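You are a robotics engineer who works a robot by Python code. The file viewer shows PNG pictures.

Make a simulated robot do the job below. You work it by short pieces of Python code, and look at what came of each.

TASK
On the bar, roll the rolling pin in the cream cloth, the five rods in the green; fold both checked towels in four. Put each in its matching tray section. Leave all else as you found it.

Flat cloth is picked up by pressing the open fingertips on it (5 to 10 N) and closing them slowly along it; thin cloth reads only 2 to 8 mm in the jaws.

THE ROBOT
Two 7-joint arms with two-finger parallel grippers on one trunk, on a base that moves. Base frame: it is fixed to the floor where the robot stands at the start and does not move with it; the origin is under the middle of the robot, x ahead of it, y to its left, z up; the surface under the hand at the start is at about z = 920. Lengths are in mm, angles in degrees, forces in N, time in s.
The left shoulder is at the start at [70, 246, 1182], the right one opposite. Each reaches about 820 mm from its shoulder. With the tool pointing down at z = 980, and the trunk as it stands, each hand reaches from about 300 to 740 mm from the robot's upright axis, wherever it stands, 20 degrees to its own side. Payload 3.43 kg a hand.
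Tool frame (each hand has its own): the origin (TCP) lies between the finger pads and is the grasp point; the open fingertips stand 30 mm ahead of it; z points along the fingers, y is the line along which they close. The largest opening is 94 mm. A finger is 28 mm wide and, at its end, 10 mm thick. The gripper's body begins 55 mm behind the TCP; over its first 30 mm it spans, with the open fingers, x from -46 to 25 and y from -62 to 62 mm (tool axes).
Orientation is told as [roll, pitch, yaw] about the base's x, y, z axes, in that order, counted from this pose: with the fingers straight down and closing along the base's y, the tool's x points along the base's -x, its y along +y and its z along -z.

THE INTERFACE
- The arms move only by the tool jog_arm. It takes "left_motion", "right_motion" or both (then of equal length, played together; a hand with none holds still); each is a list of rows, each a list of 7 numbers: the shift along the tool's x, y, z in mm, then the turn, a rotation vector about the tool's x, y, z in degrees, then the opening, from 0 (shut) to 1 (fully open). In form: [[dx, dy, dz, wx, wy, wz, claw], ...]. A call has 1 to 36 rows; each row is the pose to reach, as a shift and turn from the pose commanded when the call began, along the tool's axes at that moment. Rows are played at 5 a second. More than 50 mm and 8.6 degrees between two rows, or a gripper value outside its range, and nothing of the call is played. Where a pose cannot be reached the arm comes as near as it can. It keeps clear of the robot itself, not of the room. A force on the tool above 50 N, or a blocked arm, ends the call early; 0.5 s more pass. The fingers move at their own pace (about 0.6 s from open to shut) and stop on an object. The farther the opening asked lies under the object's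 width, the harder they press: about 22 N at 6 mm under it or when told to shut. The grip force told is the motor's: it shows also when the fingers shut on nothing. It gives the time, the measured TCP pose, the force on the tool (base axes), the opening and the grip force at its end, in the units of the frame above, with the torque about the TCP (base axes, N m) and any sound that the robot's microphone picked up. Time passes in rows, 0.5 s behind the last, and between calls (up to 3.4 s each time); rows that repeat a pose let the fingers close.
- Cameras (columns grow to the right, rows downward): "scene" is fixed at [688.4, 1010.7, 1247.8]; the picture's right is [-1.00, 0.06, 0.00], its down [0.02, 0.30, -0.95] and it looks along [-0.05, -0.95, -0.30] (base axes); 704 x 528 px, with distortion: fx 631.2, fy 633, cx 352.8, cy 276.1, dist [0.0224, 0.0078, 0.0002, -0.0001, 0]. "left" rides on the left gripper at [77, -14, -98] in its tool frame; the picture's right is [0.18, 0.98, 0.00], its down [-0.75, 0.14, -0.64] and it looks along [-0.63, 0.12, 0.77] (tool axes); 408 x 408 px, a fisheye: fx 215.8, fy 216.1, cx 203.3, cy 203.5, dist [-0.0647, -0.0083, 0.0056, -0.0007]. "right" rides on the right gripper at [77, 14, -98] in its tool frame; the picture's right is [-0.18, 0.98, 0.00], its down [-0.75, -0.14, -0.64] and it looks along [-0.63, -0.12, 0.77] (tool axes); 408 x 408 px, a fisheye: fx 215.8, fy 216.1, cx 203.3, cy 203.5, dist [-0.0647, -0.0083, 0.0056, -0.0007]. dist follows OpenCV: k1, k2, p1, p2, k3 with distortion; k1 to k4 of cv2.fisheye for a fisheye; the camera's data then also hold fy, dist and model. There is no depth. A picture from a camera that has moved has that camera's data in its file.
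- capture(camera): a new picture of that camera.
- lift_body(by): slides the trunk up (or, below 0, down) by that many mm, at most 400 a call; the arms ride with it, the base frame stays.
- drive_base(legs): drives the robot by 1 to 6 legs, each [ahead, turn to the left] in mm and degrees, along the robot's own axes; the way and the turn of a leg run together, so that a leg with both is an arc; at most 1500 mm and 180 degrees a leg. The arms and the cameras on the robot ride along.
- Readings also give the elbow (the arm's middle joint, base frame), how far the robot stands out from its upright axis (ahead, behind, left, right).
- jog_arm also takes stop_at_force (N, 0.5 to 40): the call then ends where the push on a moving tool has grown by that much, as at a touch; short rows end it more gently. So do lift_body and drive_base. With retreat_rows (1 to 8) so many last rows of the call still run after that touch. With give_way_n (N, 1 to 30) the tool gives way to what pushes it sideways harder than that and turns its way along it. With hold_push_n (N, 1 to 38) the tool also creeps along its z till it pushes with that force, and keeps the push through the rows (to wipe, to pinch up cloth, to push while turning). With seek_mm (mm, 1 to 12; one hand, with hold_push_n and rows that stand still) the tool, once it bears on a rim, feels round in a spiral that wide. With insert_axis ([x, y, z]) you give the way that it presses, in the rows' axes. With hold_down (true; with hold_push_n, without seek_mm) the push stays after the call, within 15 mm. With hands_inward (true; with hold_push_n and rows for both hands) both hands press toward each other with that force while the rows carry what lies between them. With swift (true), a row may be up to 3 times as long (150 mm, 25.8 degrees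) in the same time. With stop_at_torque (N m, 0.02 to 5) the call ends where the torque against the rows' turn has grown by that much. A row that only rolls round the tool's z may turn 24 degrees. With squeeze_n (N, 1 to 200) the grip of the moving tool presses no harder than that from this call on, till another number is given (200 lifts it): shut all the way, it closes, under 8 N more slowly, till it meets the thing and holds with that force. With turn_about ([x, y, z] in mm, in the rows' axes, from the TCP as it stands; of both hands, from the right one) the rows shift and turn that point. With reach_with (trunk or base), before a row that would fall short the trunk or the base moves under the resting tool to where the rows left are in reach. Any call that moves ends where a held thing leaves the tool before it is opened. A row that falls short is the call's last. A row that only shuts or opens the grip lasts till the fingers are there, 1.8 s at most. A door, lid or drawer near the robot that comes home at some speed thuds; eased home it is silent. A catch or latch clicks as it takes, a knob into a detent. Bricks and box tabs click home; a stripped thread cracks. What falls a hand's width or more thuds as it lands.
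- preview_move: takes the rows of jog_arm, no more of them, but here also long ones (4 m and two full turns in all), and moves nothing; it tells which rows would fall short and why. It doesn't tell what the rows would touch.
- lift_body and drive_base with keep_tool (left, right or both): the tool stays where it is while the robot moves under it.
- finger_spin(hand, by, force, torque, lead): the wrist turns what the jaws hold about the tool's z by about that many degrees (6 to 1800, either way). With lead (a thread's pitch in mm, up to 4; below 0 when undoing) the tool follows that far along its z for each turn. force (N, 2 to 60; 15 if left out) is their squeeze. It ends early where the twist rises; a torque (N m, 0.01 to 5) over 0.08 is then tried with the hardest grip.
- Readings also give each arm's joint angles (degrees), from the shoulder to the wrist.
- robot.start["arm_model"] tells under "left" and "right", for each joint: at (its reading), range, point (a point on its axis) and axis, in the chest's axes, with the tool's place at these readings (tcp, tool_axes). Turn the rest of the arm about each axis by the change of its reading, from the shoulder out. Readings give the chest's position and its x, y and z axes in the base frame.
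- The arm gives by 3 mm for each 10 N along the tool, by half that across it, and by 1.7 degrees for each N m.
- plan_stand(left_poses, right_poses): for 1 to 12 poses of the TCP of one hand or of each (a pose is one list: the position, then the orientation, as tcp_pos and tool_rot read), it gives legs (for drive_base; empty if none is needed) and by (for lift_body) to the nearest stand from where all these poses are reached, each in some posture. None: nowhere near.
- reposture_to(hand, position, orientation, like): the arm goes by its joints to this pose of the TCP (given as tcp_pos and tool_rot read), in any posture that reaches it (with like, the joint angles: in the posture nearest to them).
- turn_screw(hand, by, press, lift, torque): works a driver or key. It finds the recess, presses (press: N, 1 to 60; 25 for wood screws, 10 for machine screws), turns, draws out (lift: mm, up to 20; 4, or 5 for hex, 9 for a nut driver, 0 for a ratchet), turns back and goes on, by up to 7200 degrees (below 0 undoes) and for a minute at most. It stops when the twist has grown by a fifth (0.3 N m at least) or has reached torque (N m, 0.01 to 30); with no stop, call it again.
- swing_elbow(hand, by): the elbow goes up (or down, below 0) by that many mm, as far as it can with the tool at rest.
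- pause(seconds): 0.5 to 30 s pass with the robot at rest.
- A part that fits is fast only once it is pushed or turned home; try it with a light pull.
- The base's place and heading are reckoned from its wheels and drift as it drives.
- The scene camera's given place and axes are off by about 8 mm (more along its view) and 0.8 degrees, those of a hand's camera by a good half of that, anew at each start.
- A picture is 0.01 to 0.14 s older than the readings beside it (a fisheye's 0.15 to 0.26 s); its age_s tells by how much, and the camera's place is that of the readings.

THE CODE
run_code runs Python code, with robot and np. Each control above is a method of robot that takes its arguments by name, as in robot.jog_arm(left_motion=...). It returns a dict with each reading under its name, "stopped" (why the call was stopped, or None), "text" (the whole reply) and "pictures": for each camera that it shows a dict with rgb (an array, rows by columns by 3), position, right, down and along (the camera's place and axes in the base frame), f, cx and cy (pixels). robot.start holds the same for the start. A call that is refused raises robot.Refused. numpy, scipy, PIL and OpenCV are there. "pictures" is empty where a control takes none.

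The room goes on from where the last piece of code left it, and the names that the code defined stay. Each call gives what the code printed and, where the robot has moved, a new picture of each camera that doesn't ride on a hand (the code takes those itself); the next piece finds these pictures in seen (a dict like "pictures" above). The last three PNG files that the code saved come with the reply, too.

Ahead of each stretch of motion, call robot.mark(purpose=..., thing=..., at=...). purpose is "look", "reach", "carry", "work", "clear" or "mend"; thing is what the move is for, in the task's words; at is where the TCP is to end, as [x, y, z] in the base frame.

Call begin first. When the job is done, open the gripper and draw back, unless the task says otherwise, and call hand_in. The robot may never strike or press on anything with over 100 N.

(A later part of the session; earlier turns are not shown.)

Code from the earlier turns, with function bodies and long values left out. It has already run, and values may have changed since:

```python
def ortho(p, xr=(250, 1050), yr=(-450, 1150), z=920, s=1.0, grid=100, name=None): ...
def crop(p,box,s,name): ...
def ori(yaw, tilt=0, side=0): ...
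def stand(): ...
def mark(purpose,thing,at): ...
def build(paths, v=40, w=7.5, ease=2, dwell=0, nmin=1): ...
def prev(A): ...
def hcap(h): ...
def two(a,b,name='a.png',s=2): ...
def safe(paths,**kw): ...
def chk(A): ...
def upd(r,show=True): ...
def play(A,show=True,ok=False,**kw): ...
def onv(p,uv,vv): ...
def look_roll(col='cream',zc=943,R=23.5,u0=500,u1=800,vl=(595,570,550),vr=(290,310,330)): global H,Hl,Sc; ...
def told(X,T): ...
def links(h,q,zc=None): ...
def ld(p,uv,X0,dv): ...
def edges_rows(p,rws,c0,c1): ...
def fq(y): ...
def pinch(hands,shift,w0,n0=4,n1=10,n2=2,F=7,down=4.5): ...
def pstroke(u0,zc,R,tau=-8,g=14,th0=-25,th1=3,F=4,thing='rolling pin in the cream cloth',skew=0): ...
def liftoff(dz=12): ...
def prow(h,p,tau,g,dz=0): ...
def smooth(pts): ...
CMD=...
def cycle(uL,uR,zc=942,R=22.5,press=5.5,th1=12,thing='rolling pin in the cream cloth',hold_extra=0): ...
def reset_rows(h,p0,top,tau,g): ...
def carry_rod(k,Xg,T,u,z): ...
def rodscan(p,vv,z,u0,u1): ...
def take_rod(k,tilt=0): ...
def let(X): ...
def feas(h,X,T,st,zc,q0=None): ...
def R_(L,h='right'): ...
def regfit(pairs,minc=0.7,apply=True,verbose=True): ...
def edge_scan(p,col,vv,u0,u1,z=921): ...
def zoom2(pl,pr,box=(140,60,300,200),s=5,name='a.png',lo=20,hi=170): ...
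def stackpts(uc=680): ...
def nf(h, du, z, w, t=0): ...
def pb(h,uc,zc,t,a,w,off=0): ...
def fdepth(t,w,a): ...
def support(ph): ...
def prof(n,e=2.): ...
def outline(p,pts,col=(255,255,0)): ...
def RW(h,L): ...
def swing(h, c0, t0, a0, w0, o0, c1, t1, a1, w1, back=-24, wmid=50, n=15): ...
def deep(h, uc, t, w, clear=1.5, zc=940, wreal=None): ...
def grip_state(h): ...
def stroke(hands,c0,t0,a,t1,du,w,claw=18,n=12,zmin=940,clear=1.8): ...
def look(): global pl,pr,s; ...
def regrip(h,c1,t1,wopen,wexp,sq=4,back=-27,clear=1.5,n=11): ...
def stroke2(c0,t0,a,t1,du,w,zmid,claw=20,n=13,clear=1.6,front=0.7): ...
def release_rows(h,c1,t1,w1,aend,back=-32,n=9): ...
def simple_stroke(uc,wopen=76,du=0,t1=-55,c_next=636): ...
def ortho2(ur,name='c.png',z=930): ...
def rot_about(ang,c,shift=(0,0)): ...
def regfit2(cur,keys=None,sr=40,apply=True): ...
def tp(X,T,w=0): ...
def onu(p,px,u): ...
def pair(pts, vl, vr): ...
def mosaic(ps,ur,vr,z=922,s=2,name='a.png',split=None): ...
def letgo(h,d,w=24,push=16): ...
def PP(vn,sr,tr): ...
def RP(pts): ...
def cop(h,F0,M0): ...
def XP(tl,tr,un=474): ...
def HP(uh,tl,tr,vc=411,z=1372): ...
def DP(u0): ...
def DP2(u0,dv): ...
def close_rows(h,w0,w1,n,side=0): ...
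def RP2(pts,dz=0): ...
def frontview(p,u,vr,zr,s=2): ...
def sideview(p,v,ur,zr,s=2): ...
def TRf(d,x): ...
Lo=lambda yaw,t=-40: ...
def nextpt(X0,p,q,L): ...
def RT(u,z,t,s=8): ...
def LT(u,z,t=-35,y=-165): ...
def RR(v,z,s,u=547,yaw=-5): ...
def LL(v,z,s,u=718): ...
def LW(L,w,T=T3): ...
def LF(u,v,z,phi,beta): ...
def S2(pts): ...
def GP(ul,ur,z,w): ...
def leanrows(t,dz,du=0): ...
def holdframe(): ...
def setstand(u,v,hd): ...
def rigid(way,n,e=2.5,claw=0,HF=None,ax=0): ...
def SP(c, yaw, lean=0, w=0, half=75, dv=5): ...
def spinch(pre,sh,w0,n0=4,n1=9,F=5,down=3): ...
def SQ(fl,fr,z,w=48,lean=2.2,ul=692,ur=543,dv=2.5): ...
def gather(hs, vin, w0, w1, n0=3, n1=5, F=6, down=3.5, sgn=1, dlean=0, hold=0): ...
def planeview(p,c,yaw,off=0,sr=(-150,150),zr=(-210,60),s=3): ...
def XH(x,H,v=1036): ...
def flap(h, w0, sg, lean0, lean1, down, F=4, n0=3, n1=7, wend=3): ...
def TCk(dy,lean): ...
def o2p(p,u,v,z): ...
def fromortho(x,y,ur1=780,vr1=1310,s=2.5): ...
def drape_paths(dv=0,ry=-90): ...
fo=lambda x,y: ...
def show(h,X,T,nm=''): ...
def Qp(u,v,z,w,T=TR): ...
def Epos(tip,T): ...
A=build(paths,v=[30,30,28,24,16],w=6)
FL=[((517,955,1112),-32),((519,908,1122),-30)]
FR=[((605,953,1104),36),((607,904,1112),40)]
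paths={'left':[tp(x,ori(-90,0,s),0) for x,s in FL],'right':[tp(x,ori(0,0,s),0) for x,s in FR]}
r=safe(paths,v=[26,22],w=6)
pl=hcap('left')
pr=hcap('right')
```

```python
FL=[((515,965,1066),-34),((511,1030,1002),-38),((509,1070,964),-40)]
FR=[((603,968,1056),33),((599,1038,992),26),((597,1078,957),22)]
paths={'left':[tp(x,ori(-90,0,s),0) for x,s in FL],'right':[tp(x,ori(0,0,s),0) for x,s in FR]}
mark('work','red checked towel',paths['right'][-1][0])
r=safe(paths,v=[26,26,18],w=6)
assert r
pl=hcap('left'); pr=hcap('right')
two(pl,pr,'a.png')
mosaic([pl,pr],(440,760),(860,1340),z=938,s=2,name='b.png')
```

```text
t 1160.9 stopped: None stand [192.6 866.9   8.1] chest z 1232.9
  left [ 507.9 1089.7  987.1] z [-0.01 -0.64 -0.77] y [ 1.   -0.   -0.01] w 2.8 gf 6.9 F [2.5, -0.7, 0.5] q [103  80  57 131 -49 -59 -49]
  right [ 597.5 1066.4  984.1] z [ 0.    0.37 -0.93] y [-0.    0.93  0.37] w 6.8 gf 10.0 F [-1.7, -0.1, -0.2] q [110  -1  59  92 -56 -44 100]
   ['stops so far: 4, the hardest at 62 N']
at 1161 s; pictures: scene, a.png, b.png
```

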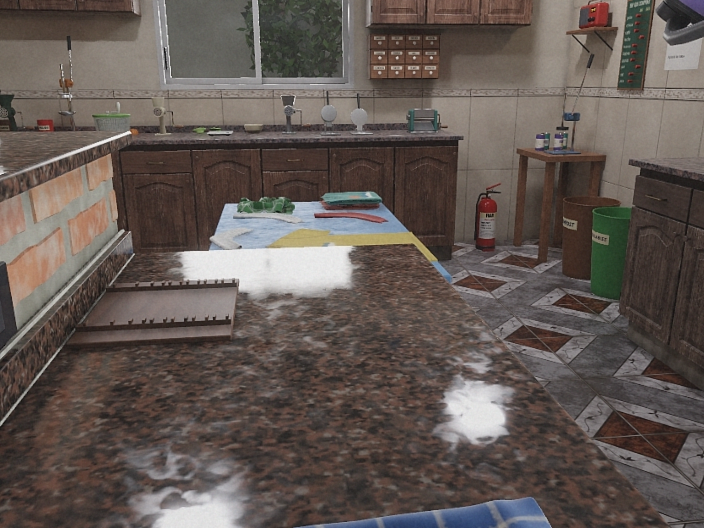

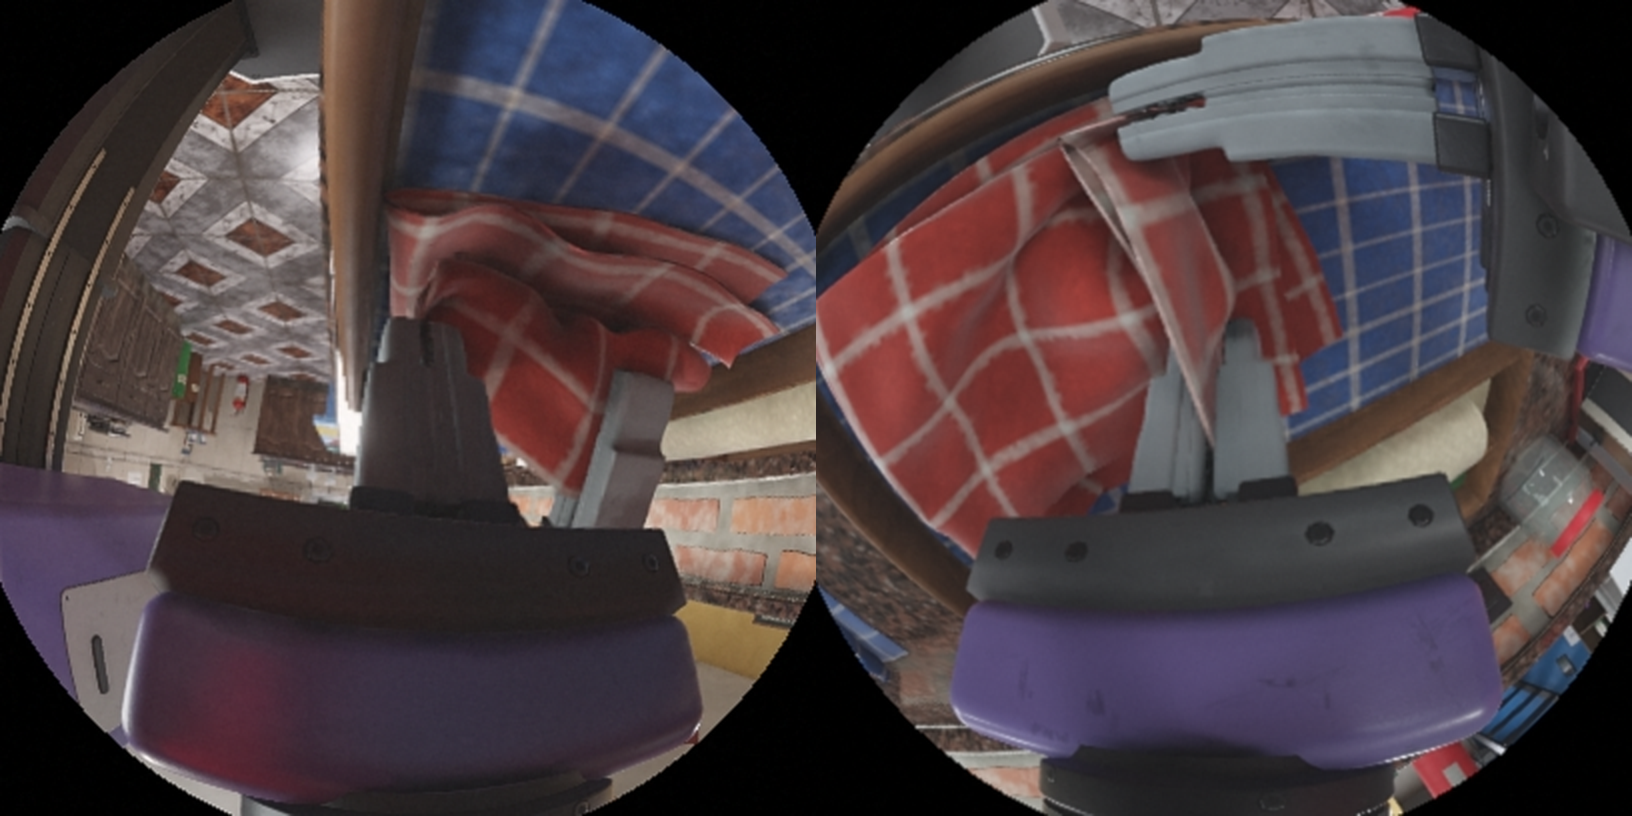

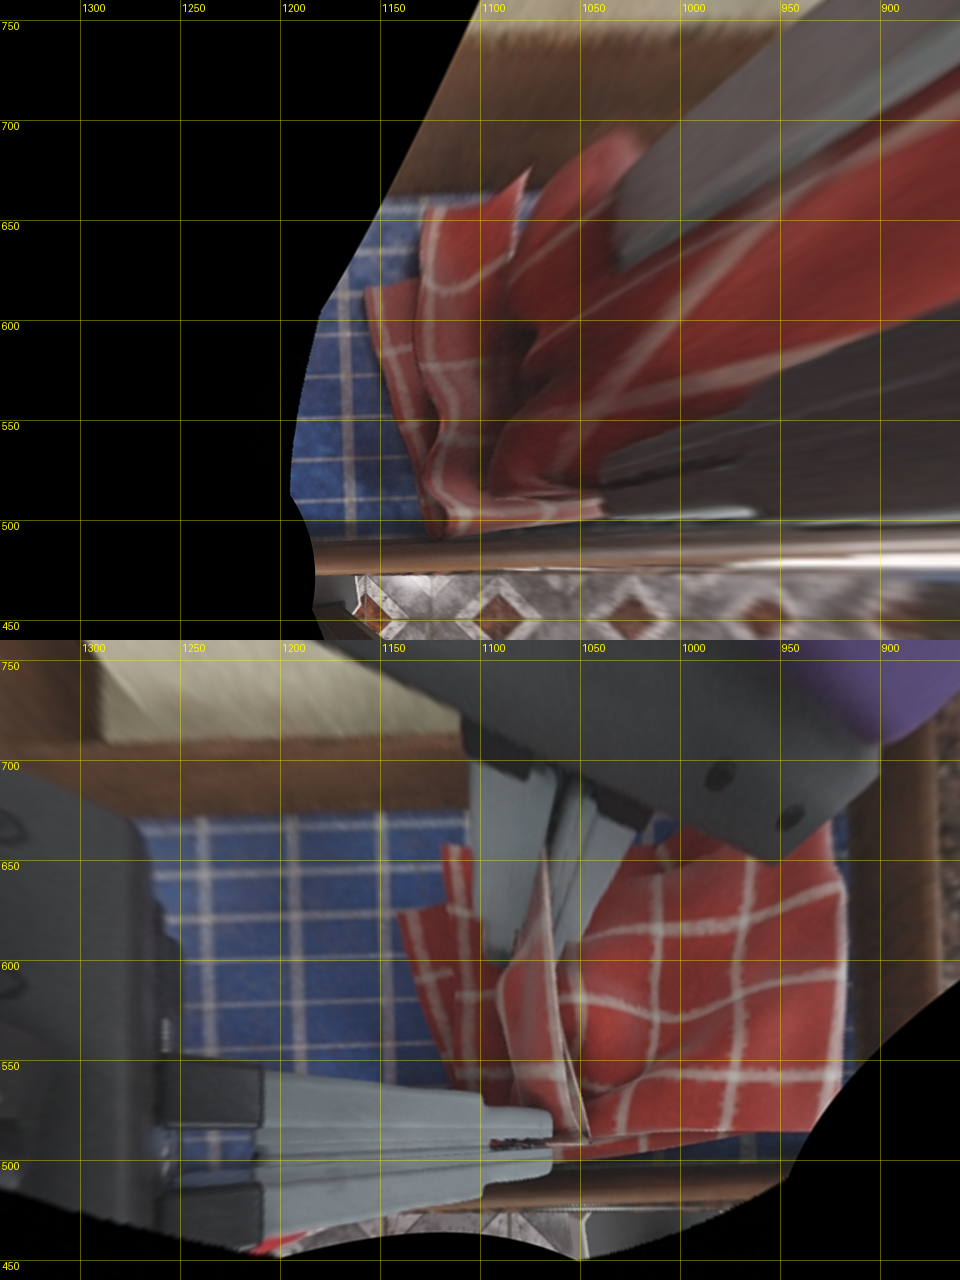

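```python
TLa=ori(-90,0,-40); TRa=ori(0,0,22)
paths={'left':[tp((512,1071,967),TLa,16),tp((516,1100,1005),TLa,18),tp((524,1150,1060),ori(-90,0,-38),18),tp((535,1200,1100),ori(-90,0,-34),18),tp((545,1230,1125),ori(-90,0,-30),18)],
       'right':[tp((597,1078,957),TRa,0),tp((597,1080,955),TRa,0),tp((597,1088,951),TRa,13),tp((597,1112,948),TRa,15),tp((597,1140,950),TRa,15)]}
mark('clear','red checked towel',paths['right'][-1][0])
A=build(paths,v=[3,25,25,22,16],w=6,ease=1)
print(len(A['left']))
if chk(A):
    r=play(A)
    pl=hcap('left'); pr=hcap('right')
    two(pl,pr,'a.png')
    mosaic([pl,pr],(440,760),(860,1340),z=938,s=2,name='b.png')
```

```text
13
t 1164.0 stopped: None stand [192.6 866.9   8.1] chest z 1232.1
  left [ 544.6 1245.5 1150.6] z [ 0.   -0.51 -0.86] y [1. 0. 0.] w 17.6 gf 0.0 F [1.8, -0.8, -1.0] q [ 122   88   71  113  -19 -111  -33]
  right [ 597.3 1129.   977.8] z [-0.    0.37 -0.93] y [0.   0.93 0.37] w 14.8 gf 0.0 F [-0.8, -0.7, -0.1] q [105 -11  61  76 -51 -49  98]
   ['stops so far: 4, the hardest at 62 N']
at 1164 s; pictures: scene, a.png, b.png
```

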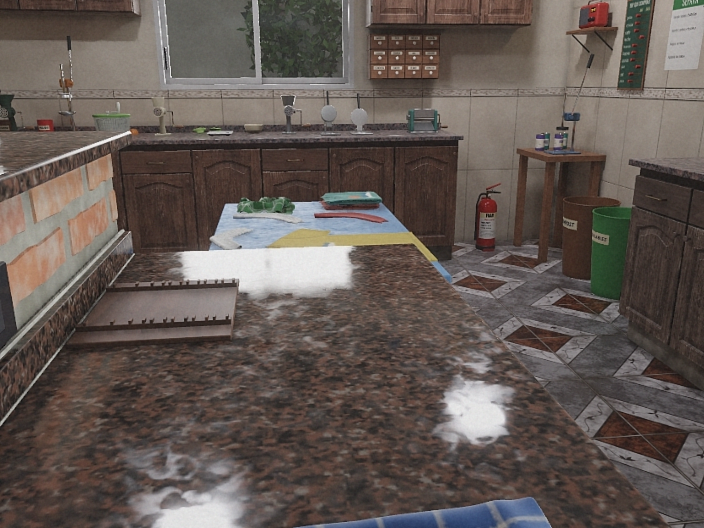

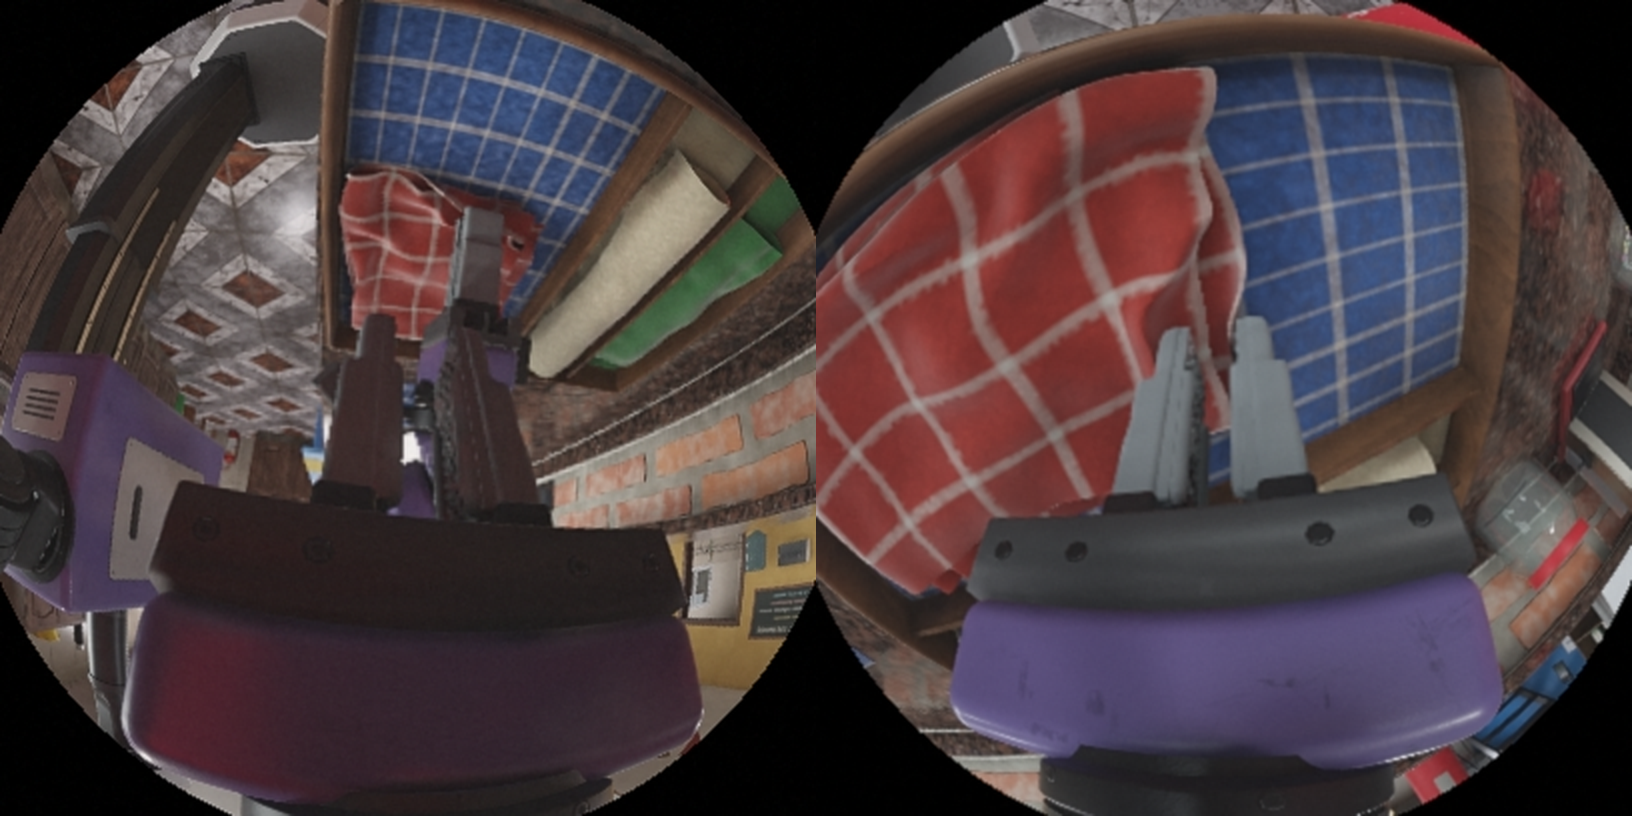

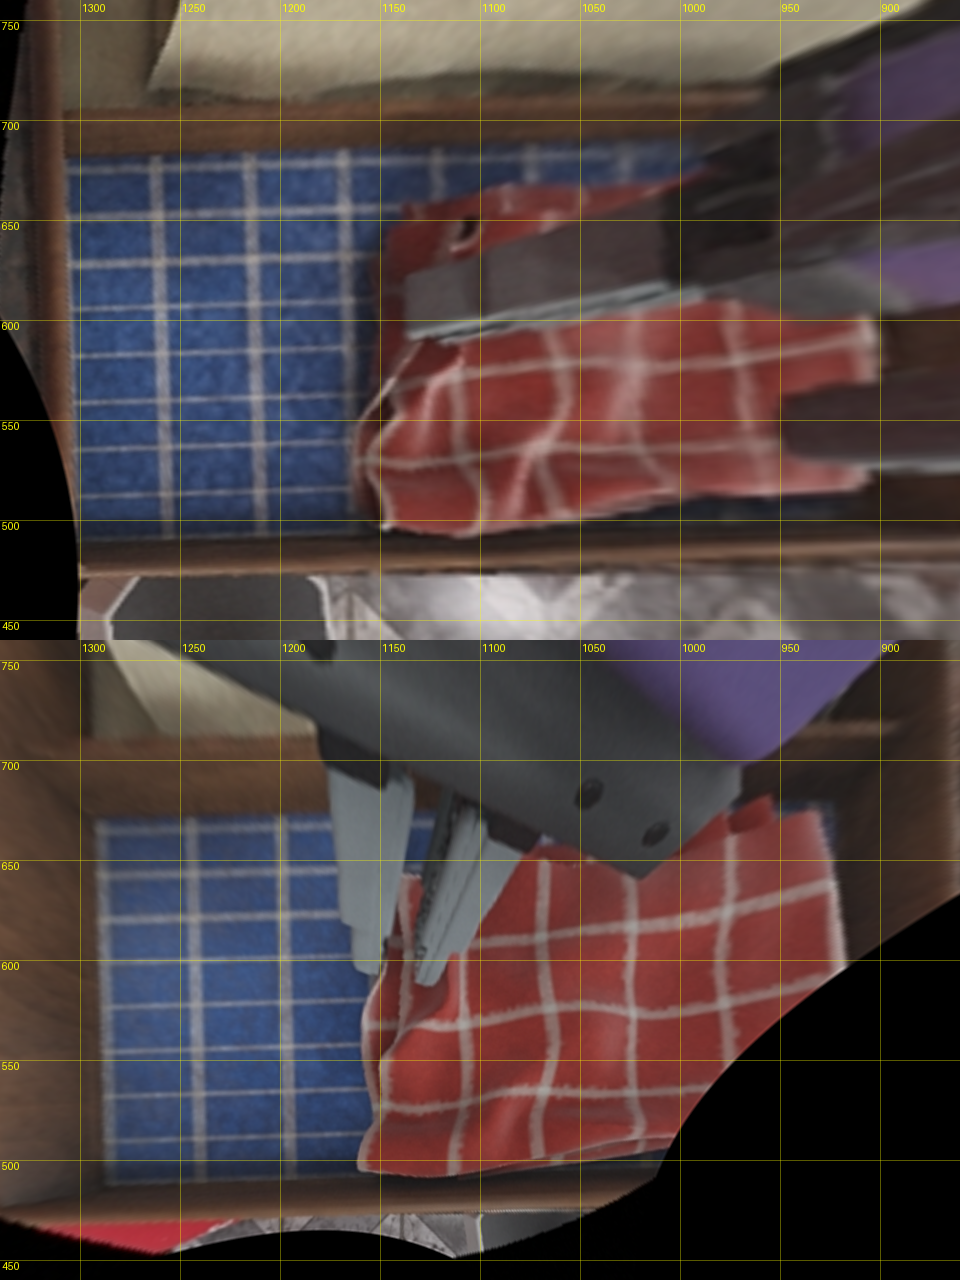

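```python
paths={'right':[tp((597,1150,962),TRa,15),tp((605,1120,1030),ori(0,0,15),30),tp((620,1020,1100),ori(0,0,5),40)]}
mark('clear','red checked towel',paths['right'][-1][0])
r=safe(paths,v=[14,30,38],w=6,ease=1)
assert r
pl=hcap('left'); pr=hcap('right')
two(pl,pr,'a.png')
mosaic([pl,pr],(440,760),(860,1340),z=938,s=2,name='b.png')
```

```text
t 1166.1 stopped: None stand [192.6 866.9   8.1] chest z 1232.3
  left [ 544.5 1245.5 1150.4] z [ 0.01 -0.51 -0.86] y [1. 0. 0.] w 17.6 gf 0.0 F [1.9, -0.7, -1.0] q [ 122   88   71  113  -19 -111  -33]
  right [ 619.3 1017.3 1129.8] z [ 0.    0.09 -1.  ] y [0.   1.   0.09] w 38.4 gf 0.0 F [-0.7, 0.1, 0.0] q [124   3  67  86 -28 -83 103]
   ['stops so far: 4, the hardest at 62 N']
at 1166 s; pictures: scene, a.png, b.png
```

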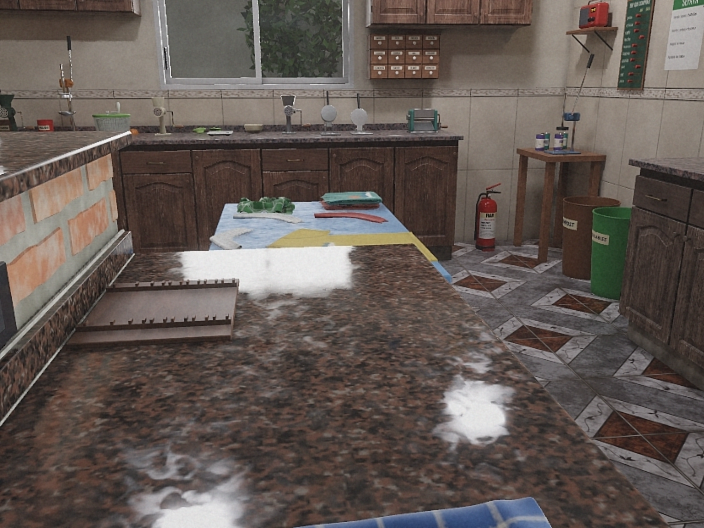

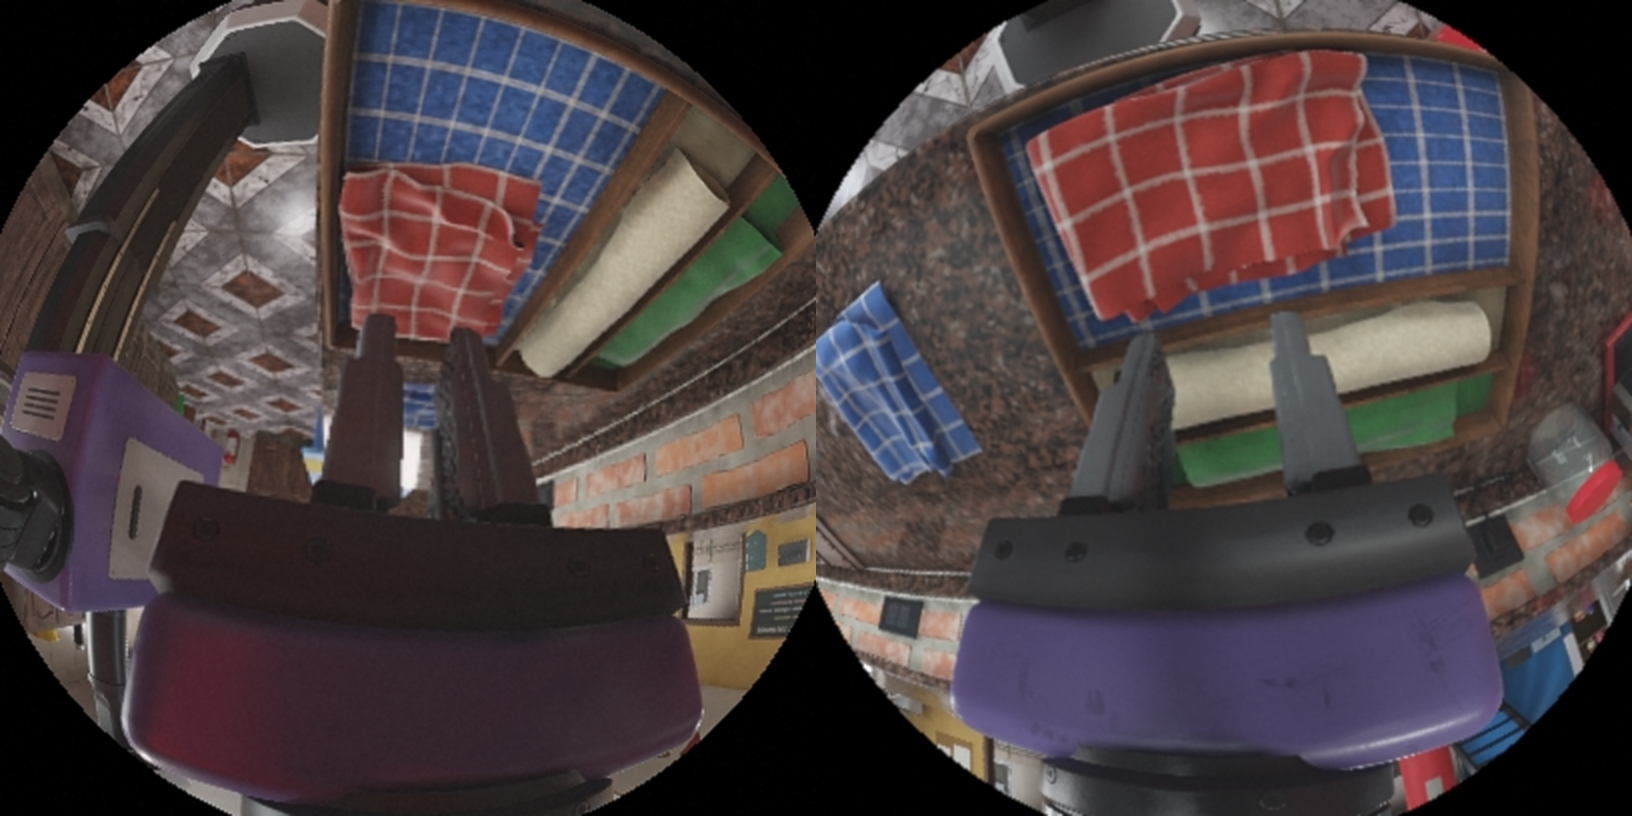

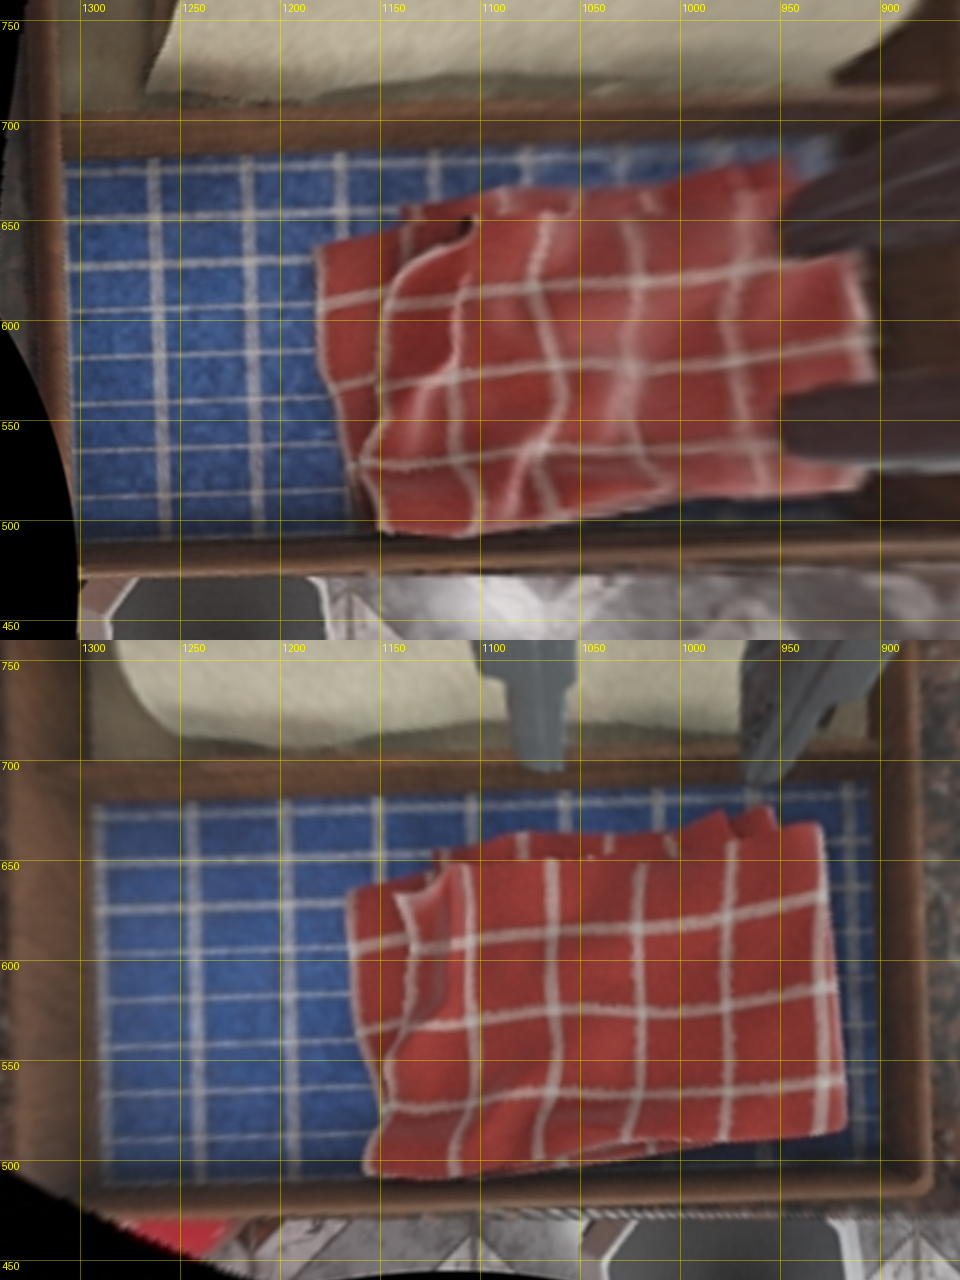

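```python
ortho(pr,(500,860),(500,800),z=926,s=3,grid=50,name='a.png')
```

```text
at 1166 s; pictures: a.png
```

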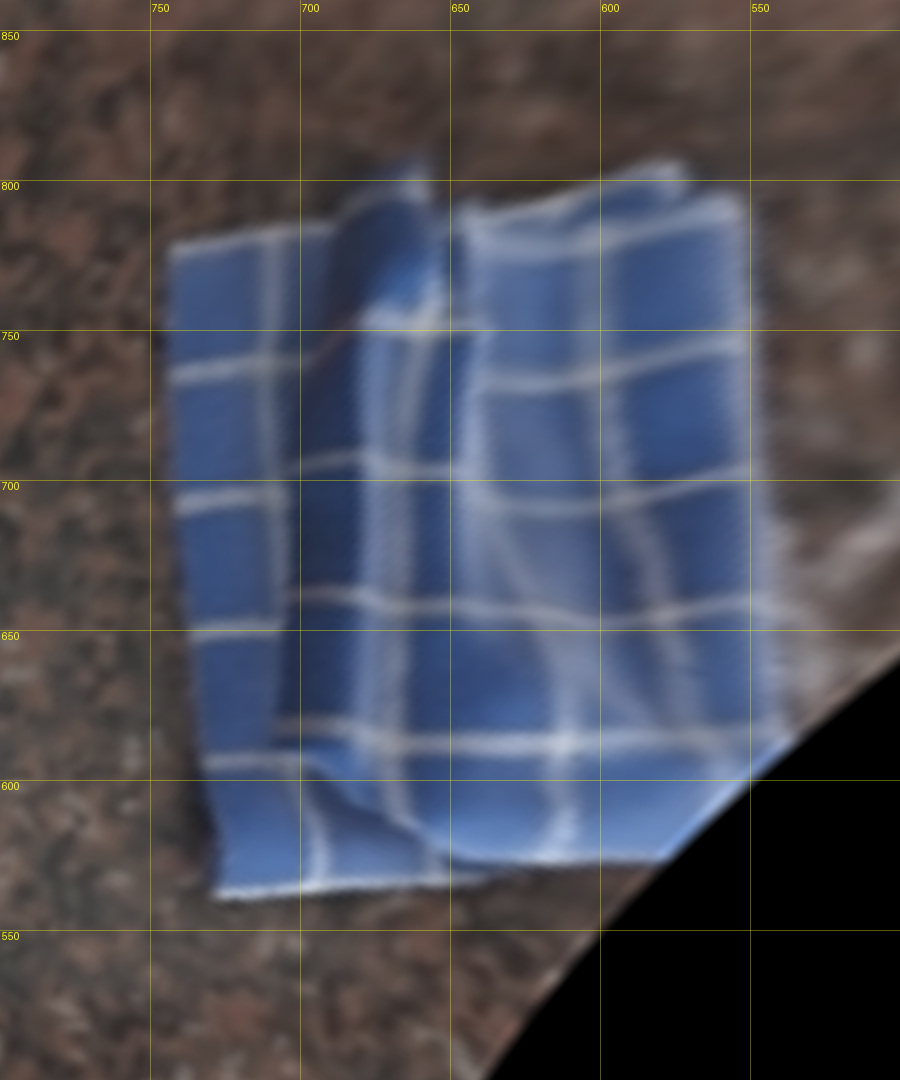

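```python
zc=1232
for hd in (8.1,0,-8,-16):
    st=(192.6,866.9,hd); print('heading',hd)
    show('left',(585,700,922),ori(0,0,0),'pick'); show('left',(585,700,922),ori(0,15,0),'pick t15'); show('right',(585,575,922),ori(0,0,0),'pick')
    show('left',(650,1150,955),ori(-90,0,-25),'lay'); show('right',(520,1150,955),ori(-90,0,30),'lay')
    show('left',(650,1275,950),ori(-90,0,-15),'lay2'); show('right',(520,1275,950),ori(-90,0,45),'lay2')
```

```text
heading 8.1
left pick (585, 700, 922) 11.0 [  73  -19   90   69  -74 -106  113]
left pick t15 (585, 700, 922) 29.2 [  74  -19   90   60  -58 -105  104]
right pick (585, 575, 922) 0.0 [114  93  49 133 -75 -94  77]
left lay (650, 1150, 955) 0.0 [ 98  61  68 100 -44 -75 -48]
right lay (520, 1150, 955) 16.6 [124 -19  50  93 -27 -16 168]
left lay2 (650, 1275, 950) 0.0 [101  66  65  92 -46 -85 -54]
right lay2 (520, 1275, 950) 0.0 [ 77 -19  80  68  61  42   2]
heading 0
left pick (585, 700, 922) 0.0 [ 99 -16  66  75 -51 -80 108]
left pick t15 (585, 700, 922) 0.0 [ 96 -18  64  60 -30 -88  95]
right pick (585, 575, 922) 0.0 [127  69  33 126 -71 -76  73]
left lay (650, 1150, 955) 0.0 [103  76  63 108 -47 -75 -46]
right lay (520, 1150, 955) 32.5 [113 -19  58  86 -37 -25 168]
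left lay2 (650, 1275, 950) 0.0 [107  82  61  99 -49 -87 -52]
right lay2 (520, 1275, 950) 46.8 [ 61 -19  90  72  47  46 -10]
heading -8
left pick (585, 700, 922) 0.0 [115 -14  51  85 -37 -61 102]
left pick t15 (585, 700, 922) 0.0 [111 -16  46  73 -11 -70  84]
right pick (585, 575, 922) 0.0 [117  54  44 119 -67 -73  70]
left lay (650, 1150, 955) 0.0 [110  92  57 115 -50 -80 -43]
right lay (520, 1150, 955) 51.3 [ 98 -19  67  80 -50 -36 168]
left lay2 (650, 1275, 950) 0.0 [113  99  58 105 -53 -94 -49]
right lay2 (520, 1275, 950) 94.5 [ 54 -19  90  76  45  42 -15]
heading -16
left pick (585, 700, 922) 0.0 [126 -14  40  94 -26 -49  95]
left pick t15 (585, 700, 922) 0.0 [116  -8  41  83 -11 -63  83]
right pick (585, 575, 922) 0.0 [113  40  48 111 -62 -70  65]
left lay (650, 1150, 955) 0.0 [115 111  57 120 -53 -89 -40]
right lay (520, 1150, 955) 73.7 [ 78 -19  80  77 -70 -49 168]
left lay2 (650, 1275, 950) 0.0 [ 115  116   62  109  -55 -104  -47]
right lay2 (520, 1275, 950) 141.2 [  43  -19   92   77 -112  -40  168]
at 1166 s; pictures: none, as the robot has not moved
```

```python
for hd in (5,3,1,-2):
    st=(192.6,866.9,hd); print('heading',hd)
    show('left',(585,700,922),ori(0,0,0),'pick'); show('left',(585,690,922),ori(0,8,0),'pick t8'); show('right',(585,575,922),ori(90,0,20),'pick')
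    show('left',(650,1275,950),ori(-90,0,-15),'lay2'); show('right',(525,1275,950),ori(0,0,45),'lay2'); show('right',(525,1275,950),ori(0,0,55),'lay2'); show('right',(525,1200,950),ori(0,0,40),'lay3')
st=(192.6,866.9,8.1);show('right',(525,1275,950),ori(0,0,45),'lay2')
st=(192.6,866.9,14);show('right',(525,1275,950),ori(0,0,40),'lay2');show('left',(650,1275,950),ori(-90,0,-15),'lay2')
```

```text
heading 5
left pick (585, 700, 922) 0.0 [ 88 -19  77  69 -60 -92 110]
left pick t8 (585, 690, 922) 11.1 [  75  -19   90   62  -64 -106  110]
right pick (585, 575, 922) 0.0 [111  97  52 125 -63 -78 -39]
left lay2 (650, 1275, 950) 0.0 [103  72  63  95 -47 -85 -53]
right lay2 (525, 1275, 950) 15.6 [  65  -19   90   68 -105  -49  106]
right lay2 (525, 1275, 950) 0.0 [  77  -19   75   69 -105  -24  112]
right lay3 (525, 1200, 950) 0.0 [105 -19  59  83 -77 -22 114]
heading 3
left pick (585, 700, 922) 0.0 [ 87 -16  77  71 -61 -93 112]
left pick t8 (585, 690, 922) 0.0 [  78  -19   86   60  -59 -105  110]
right pick (585, 575, 922) 0.0 [110  93  52 124 -62 -76 -39]
left lay2 (650, 1275, 950) 0.0 [104  76  62  97 -48 -86 -53]
right lay2 (525, 1275, 950) 28.3 [  64  -19   90   69 -106  -47  105]
right lay2 (525, 1275, 950) 2.6 [  60  -19   90   67   51   38 -100]
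right lay3 (525, 1200, 950) 0.0 [100 -19  63  81 -78 -26 112]
heading 1
left pick (585, 700, 922) 0.0 [ 87 -13  78  74 -62 -94 114]
left pick t8 (585, 690, 922) 0.0 [ 92 -19  71  63 -45 -89 103]
right pick (585, 575, 922) 0.0 [109  88  53 122 -61 -74 -40]
left lay2 (650, 1275, 950) 0.0 [106  80  61  98 -49 -87 -52]
right lay2 (525, 1275, 950) 40.9 [  62  -19   90   70 -107  -46  103]
right lay2 (525, 1275, 950) 15.4 [  59  -19   90   68   51   37 -101]
right lay3 (525, 1200, 950) 0.0 [ 95 -19  67  79 -81 -32 111]
heading -2
left pick (585, 700, 922) 0.0 [102 -14  64  77 -49 -77 108]
left pick t8 (585, 690, 922) 0.0 [ 99 -17  64  68 -38 -81 100]
right pick (585, 575, 922) 0.0 [106  81  56 120 -59 -72 -40]
left lay2 (650, 1275, 950) 0.0 [109  86  60 101 -50 -88 -51]
right lay2 (525, 1275, 950) 59.5 [  60  -19   90   72 -109  -44  101]
right lay2 (525, 1275, 950) 34.3 [  56  -19   90   70   50   36 -103]
right lay3 (525, 1200, 950) 0.0 [ 82 -19  77  76 -87 -44 108]
right lay2 (525, 1275, 950) 0.0 [ 77 -19  80  68 -96 -41 112]
right lay2 (525, 1275, 950) 0.0 [ 96 -19  64  71 -80 -31 118]
left lay2 (650, 1275, 950) 0.0 [ 98  55  68  85 -44 -85 -55]
at 1166 s; pictures: none, as the robot has not moved
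```

```python
mark('reach','blue checked towel',(590,560,1050))
h0=stand()[2]
r=upd(robot.drive_base(legs=[[0,-7]]))
CMD['left']=None;CMD['right']=None
rot_about(-(stand()[2]-h0)*0.03,stand())
print(stand())
paths={'left':[tp((600,1000,1110),ori(-50,0,-20),40),tp((595,725,1000),ori(0,0,-8),60)],
       'right':[tp((620,760,1075),ori(45,0,12),40),tp((595,545,1000),ori(90,0,22),40)]}
A=build(paths,v=45,w=8)
print(len(A['left']),prev(A))
```

```text
t 1167.8 stopped: None stand [188.3 868.2   0.6] chest z 1232.3
  left [ 589.1 1198.4 1150.2] z [-0.06 -0.5  -0.86] y [ 0.99 -0.12  0.  ] w 17.6 gf 0.2 F [0.8, -1.2, -0.2] q [ 122   88   71  113  -19 -111  -33]
  right [ 634.3  962.  1129.9] z [ 0.01  0.09 -1.  ] y [0.13 0.99 0.09] w 38.4 gf 0.1 F [-0.4, 0.2, 0.2] q [124   3  67  86 -28 -83 103]
   ['stops so far: 4, the hardest at 62 N']
(np.float64(188.29154688506196), np.float64(868.2482262305753), np.float64(0.8664904282230754))
16 every row is in reach
at 1168 s; pictures: scene
```

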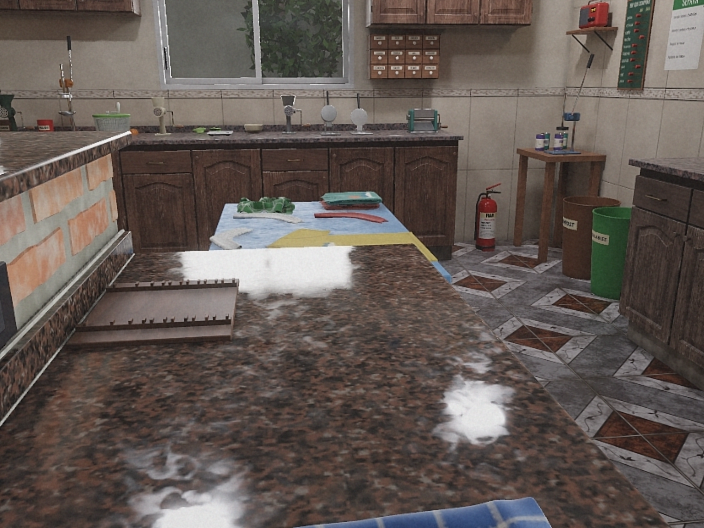

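```python
r=play(A)
pl=hcap('left'); pr=hcap('right')
two(pl,pr,'a.png')
mosaic([pl,pr],(520,840),(500,800),z=926,s=2.5,name='b.png')
```

```text
t 1171.8 stopped: None stand [188.2 868.3   0.9] chest z 1232.2
  left [ 594.4  727.9 1029. ] z [-0.   -0.14 -0.99] y [ 0.    0.99 -0.14] w 60.4 gf 0.1 F [0.0, -0.7, 0.1] q [119 -10  61  86 -35 -64  94]
  right [ 594.8  532.7 1026.9] z [-0.    0.38 -0.93] y [-1. -0.  0.] w 38.4 gf 0.1 F [-0.9, 0.6, 0.4] q [105  93  70 119 -46 -91 -39]
   ['stops so far: 4, the hardest at 62 N']
at 1172 s; pictures: scene, a.png, b.png
```

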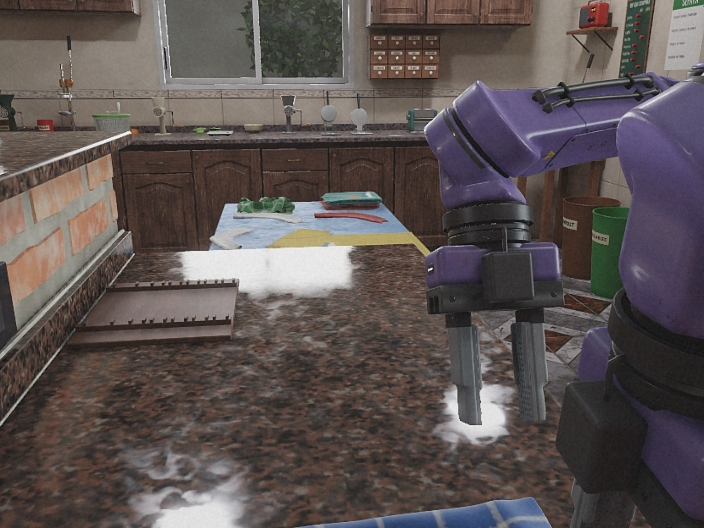

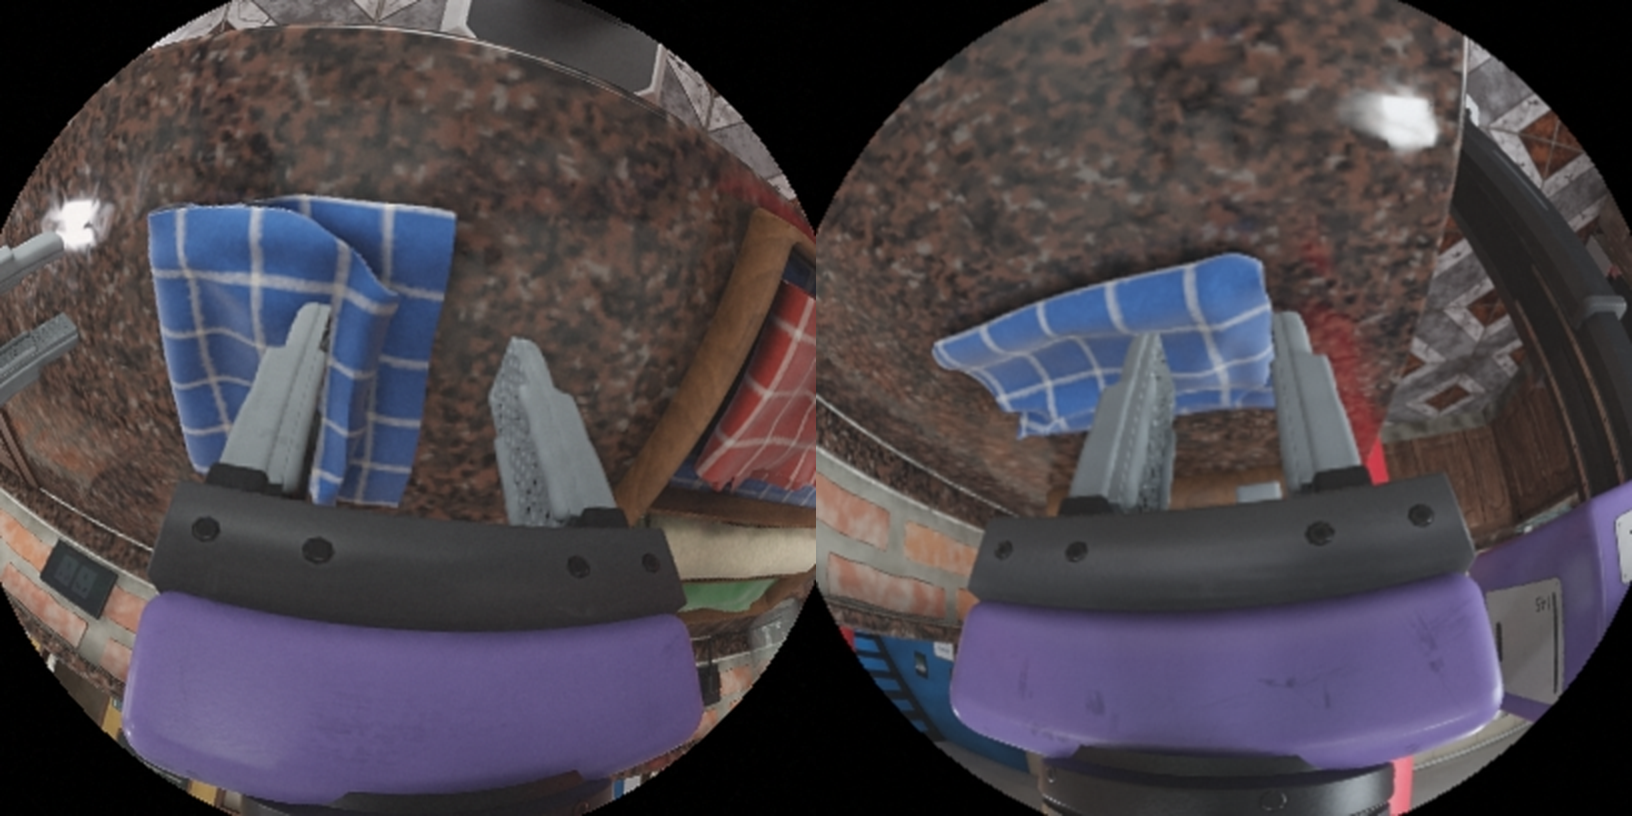

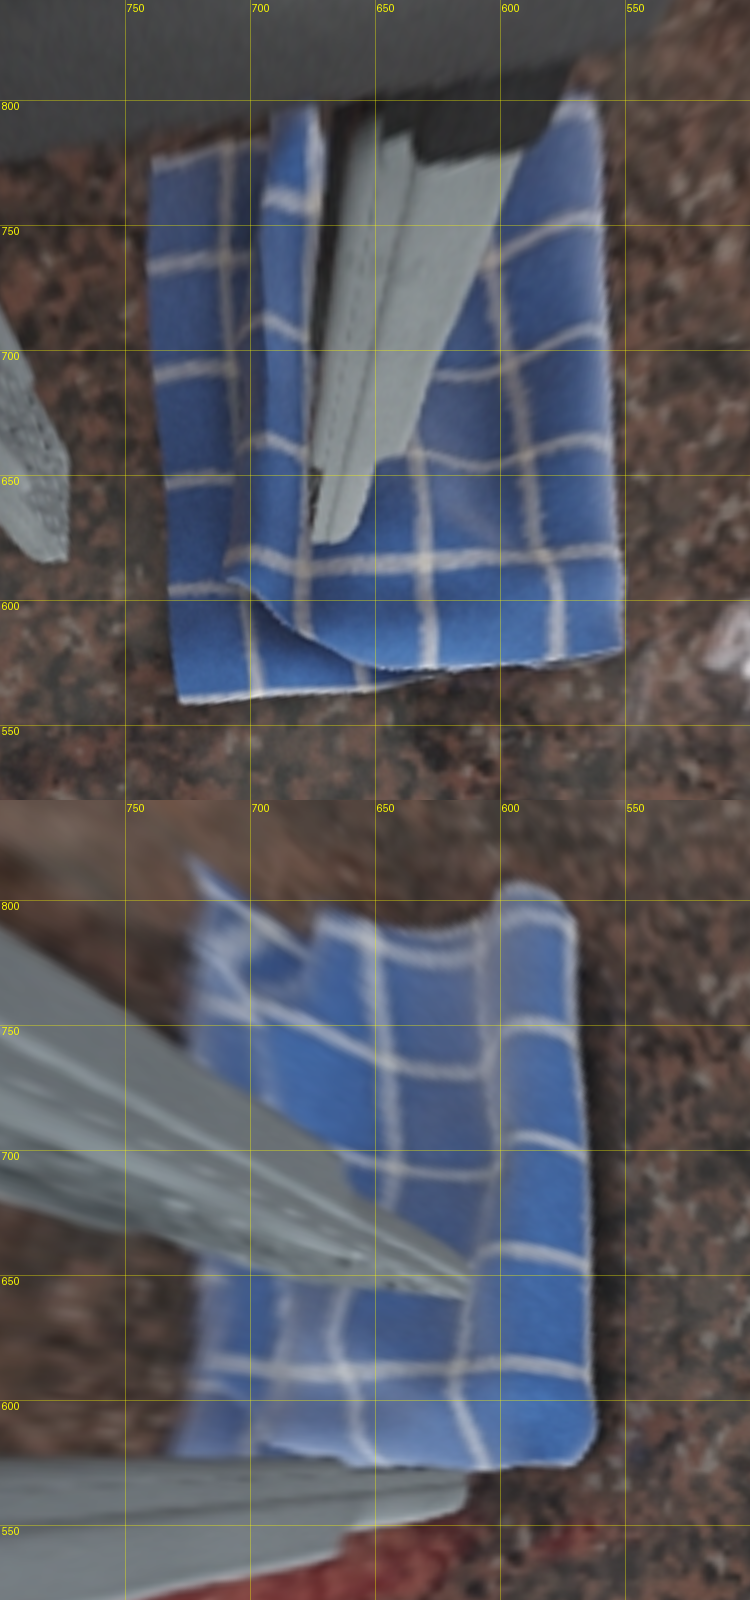

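```python
crop(pl,(65,85,245,265),6,'a.png')
crop(pr,(50,110,250,240),6,'b.png')
BL0,BR0=pl,pr
```

```text
at 1172 s; pictures: a.png, b.png
```

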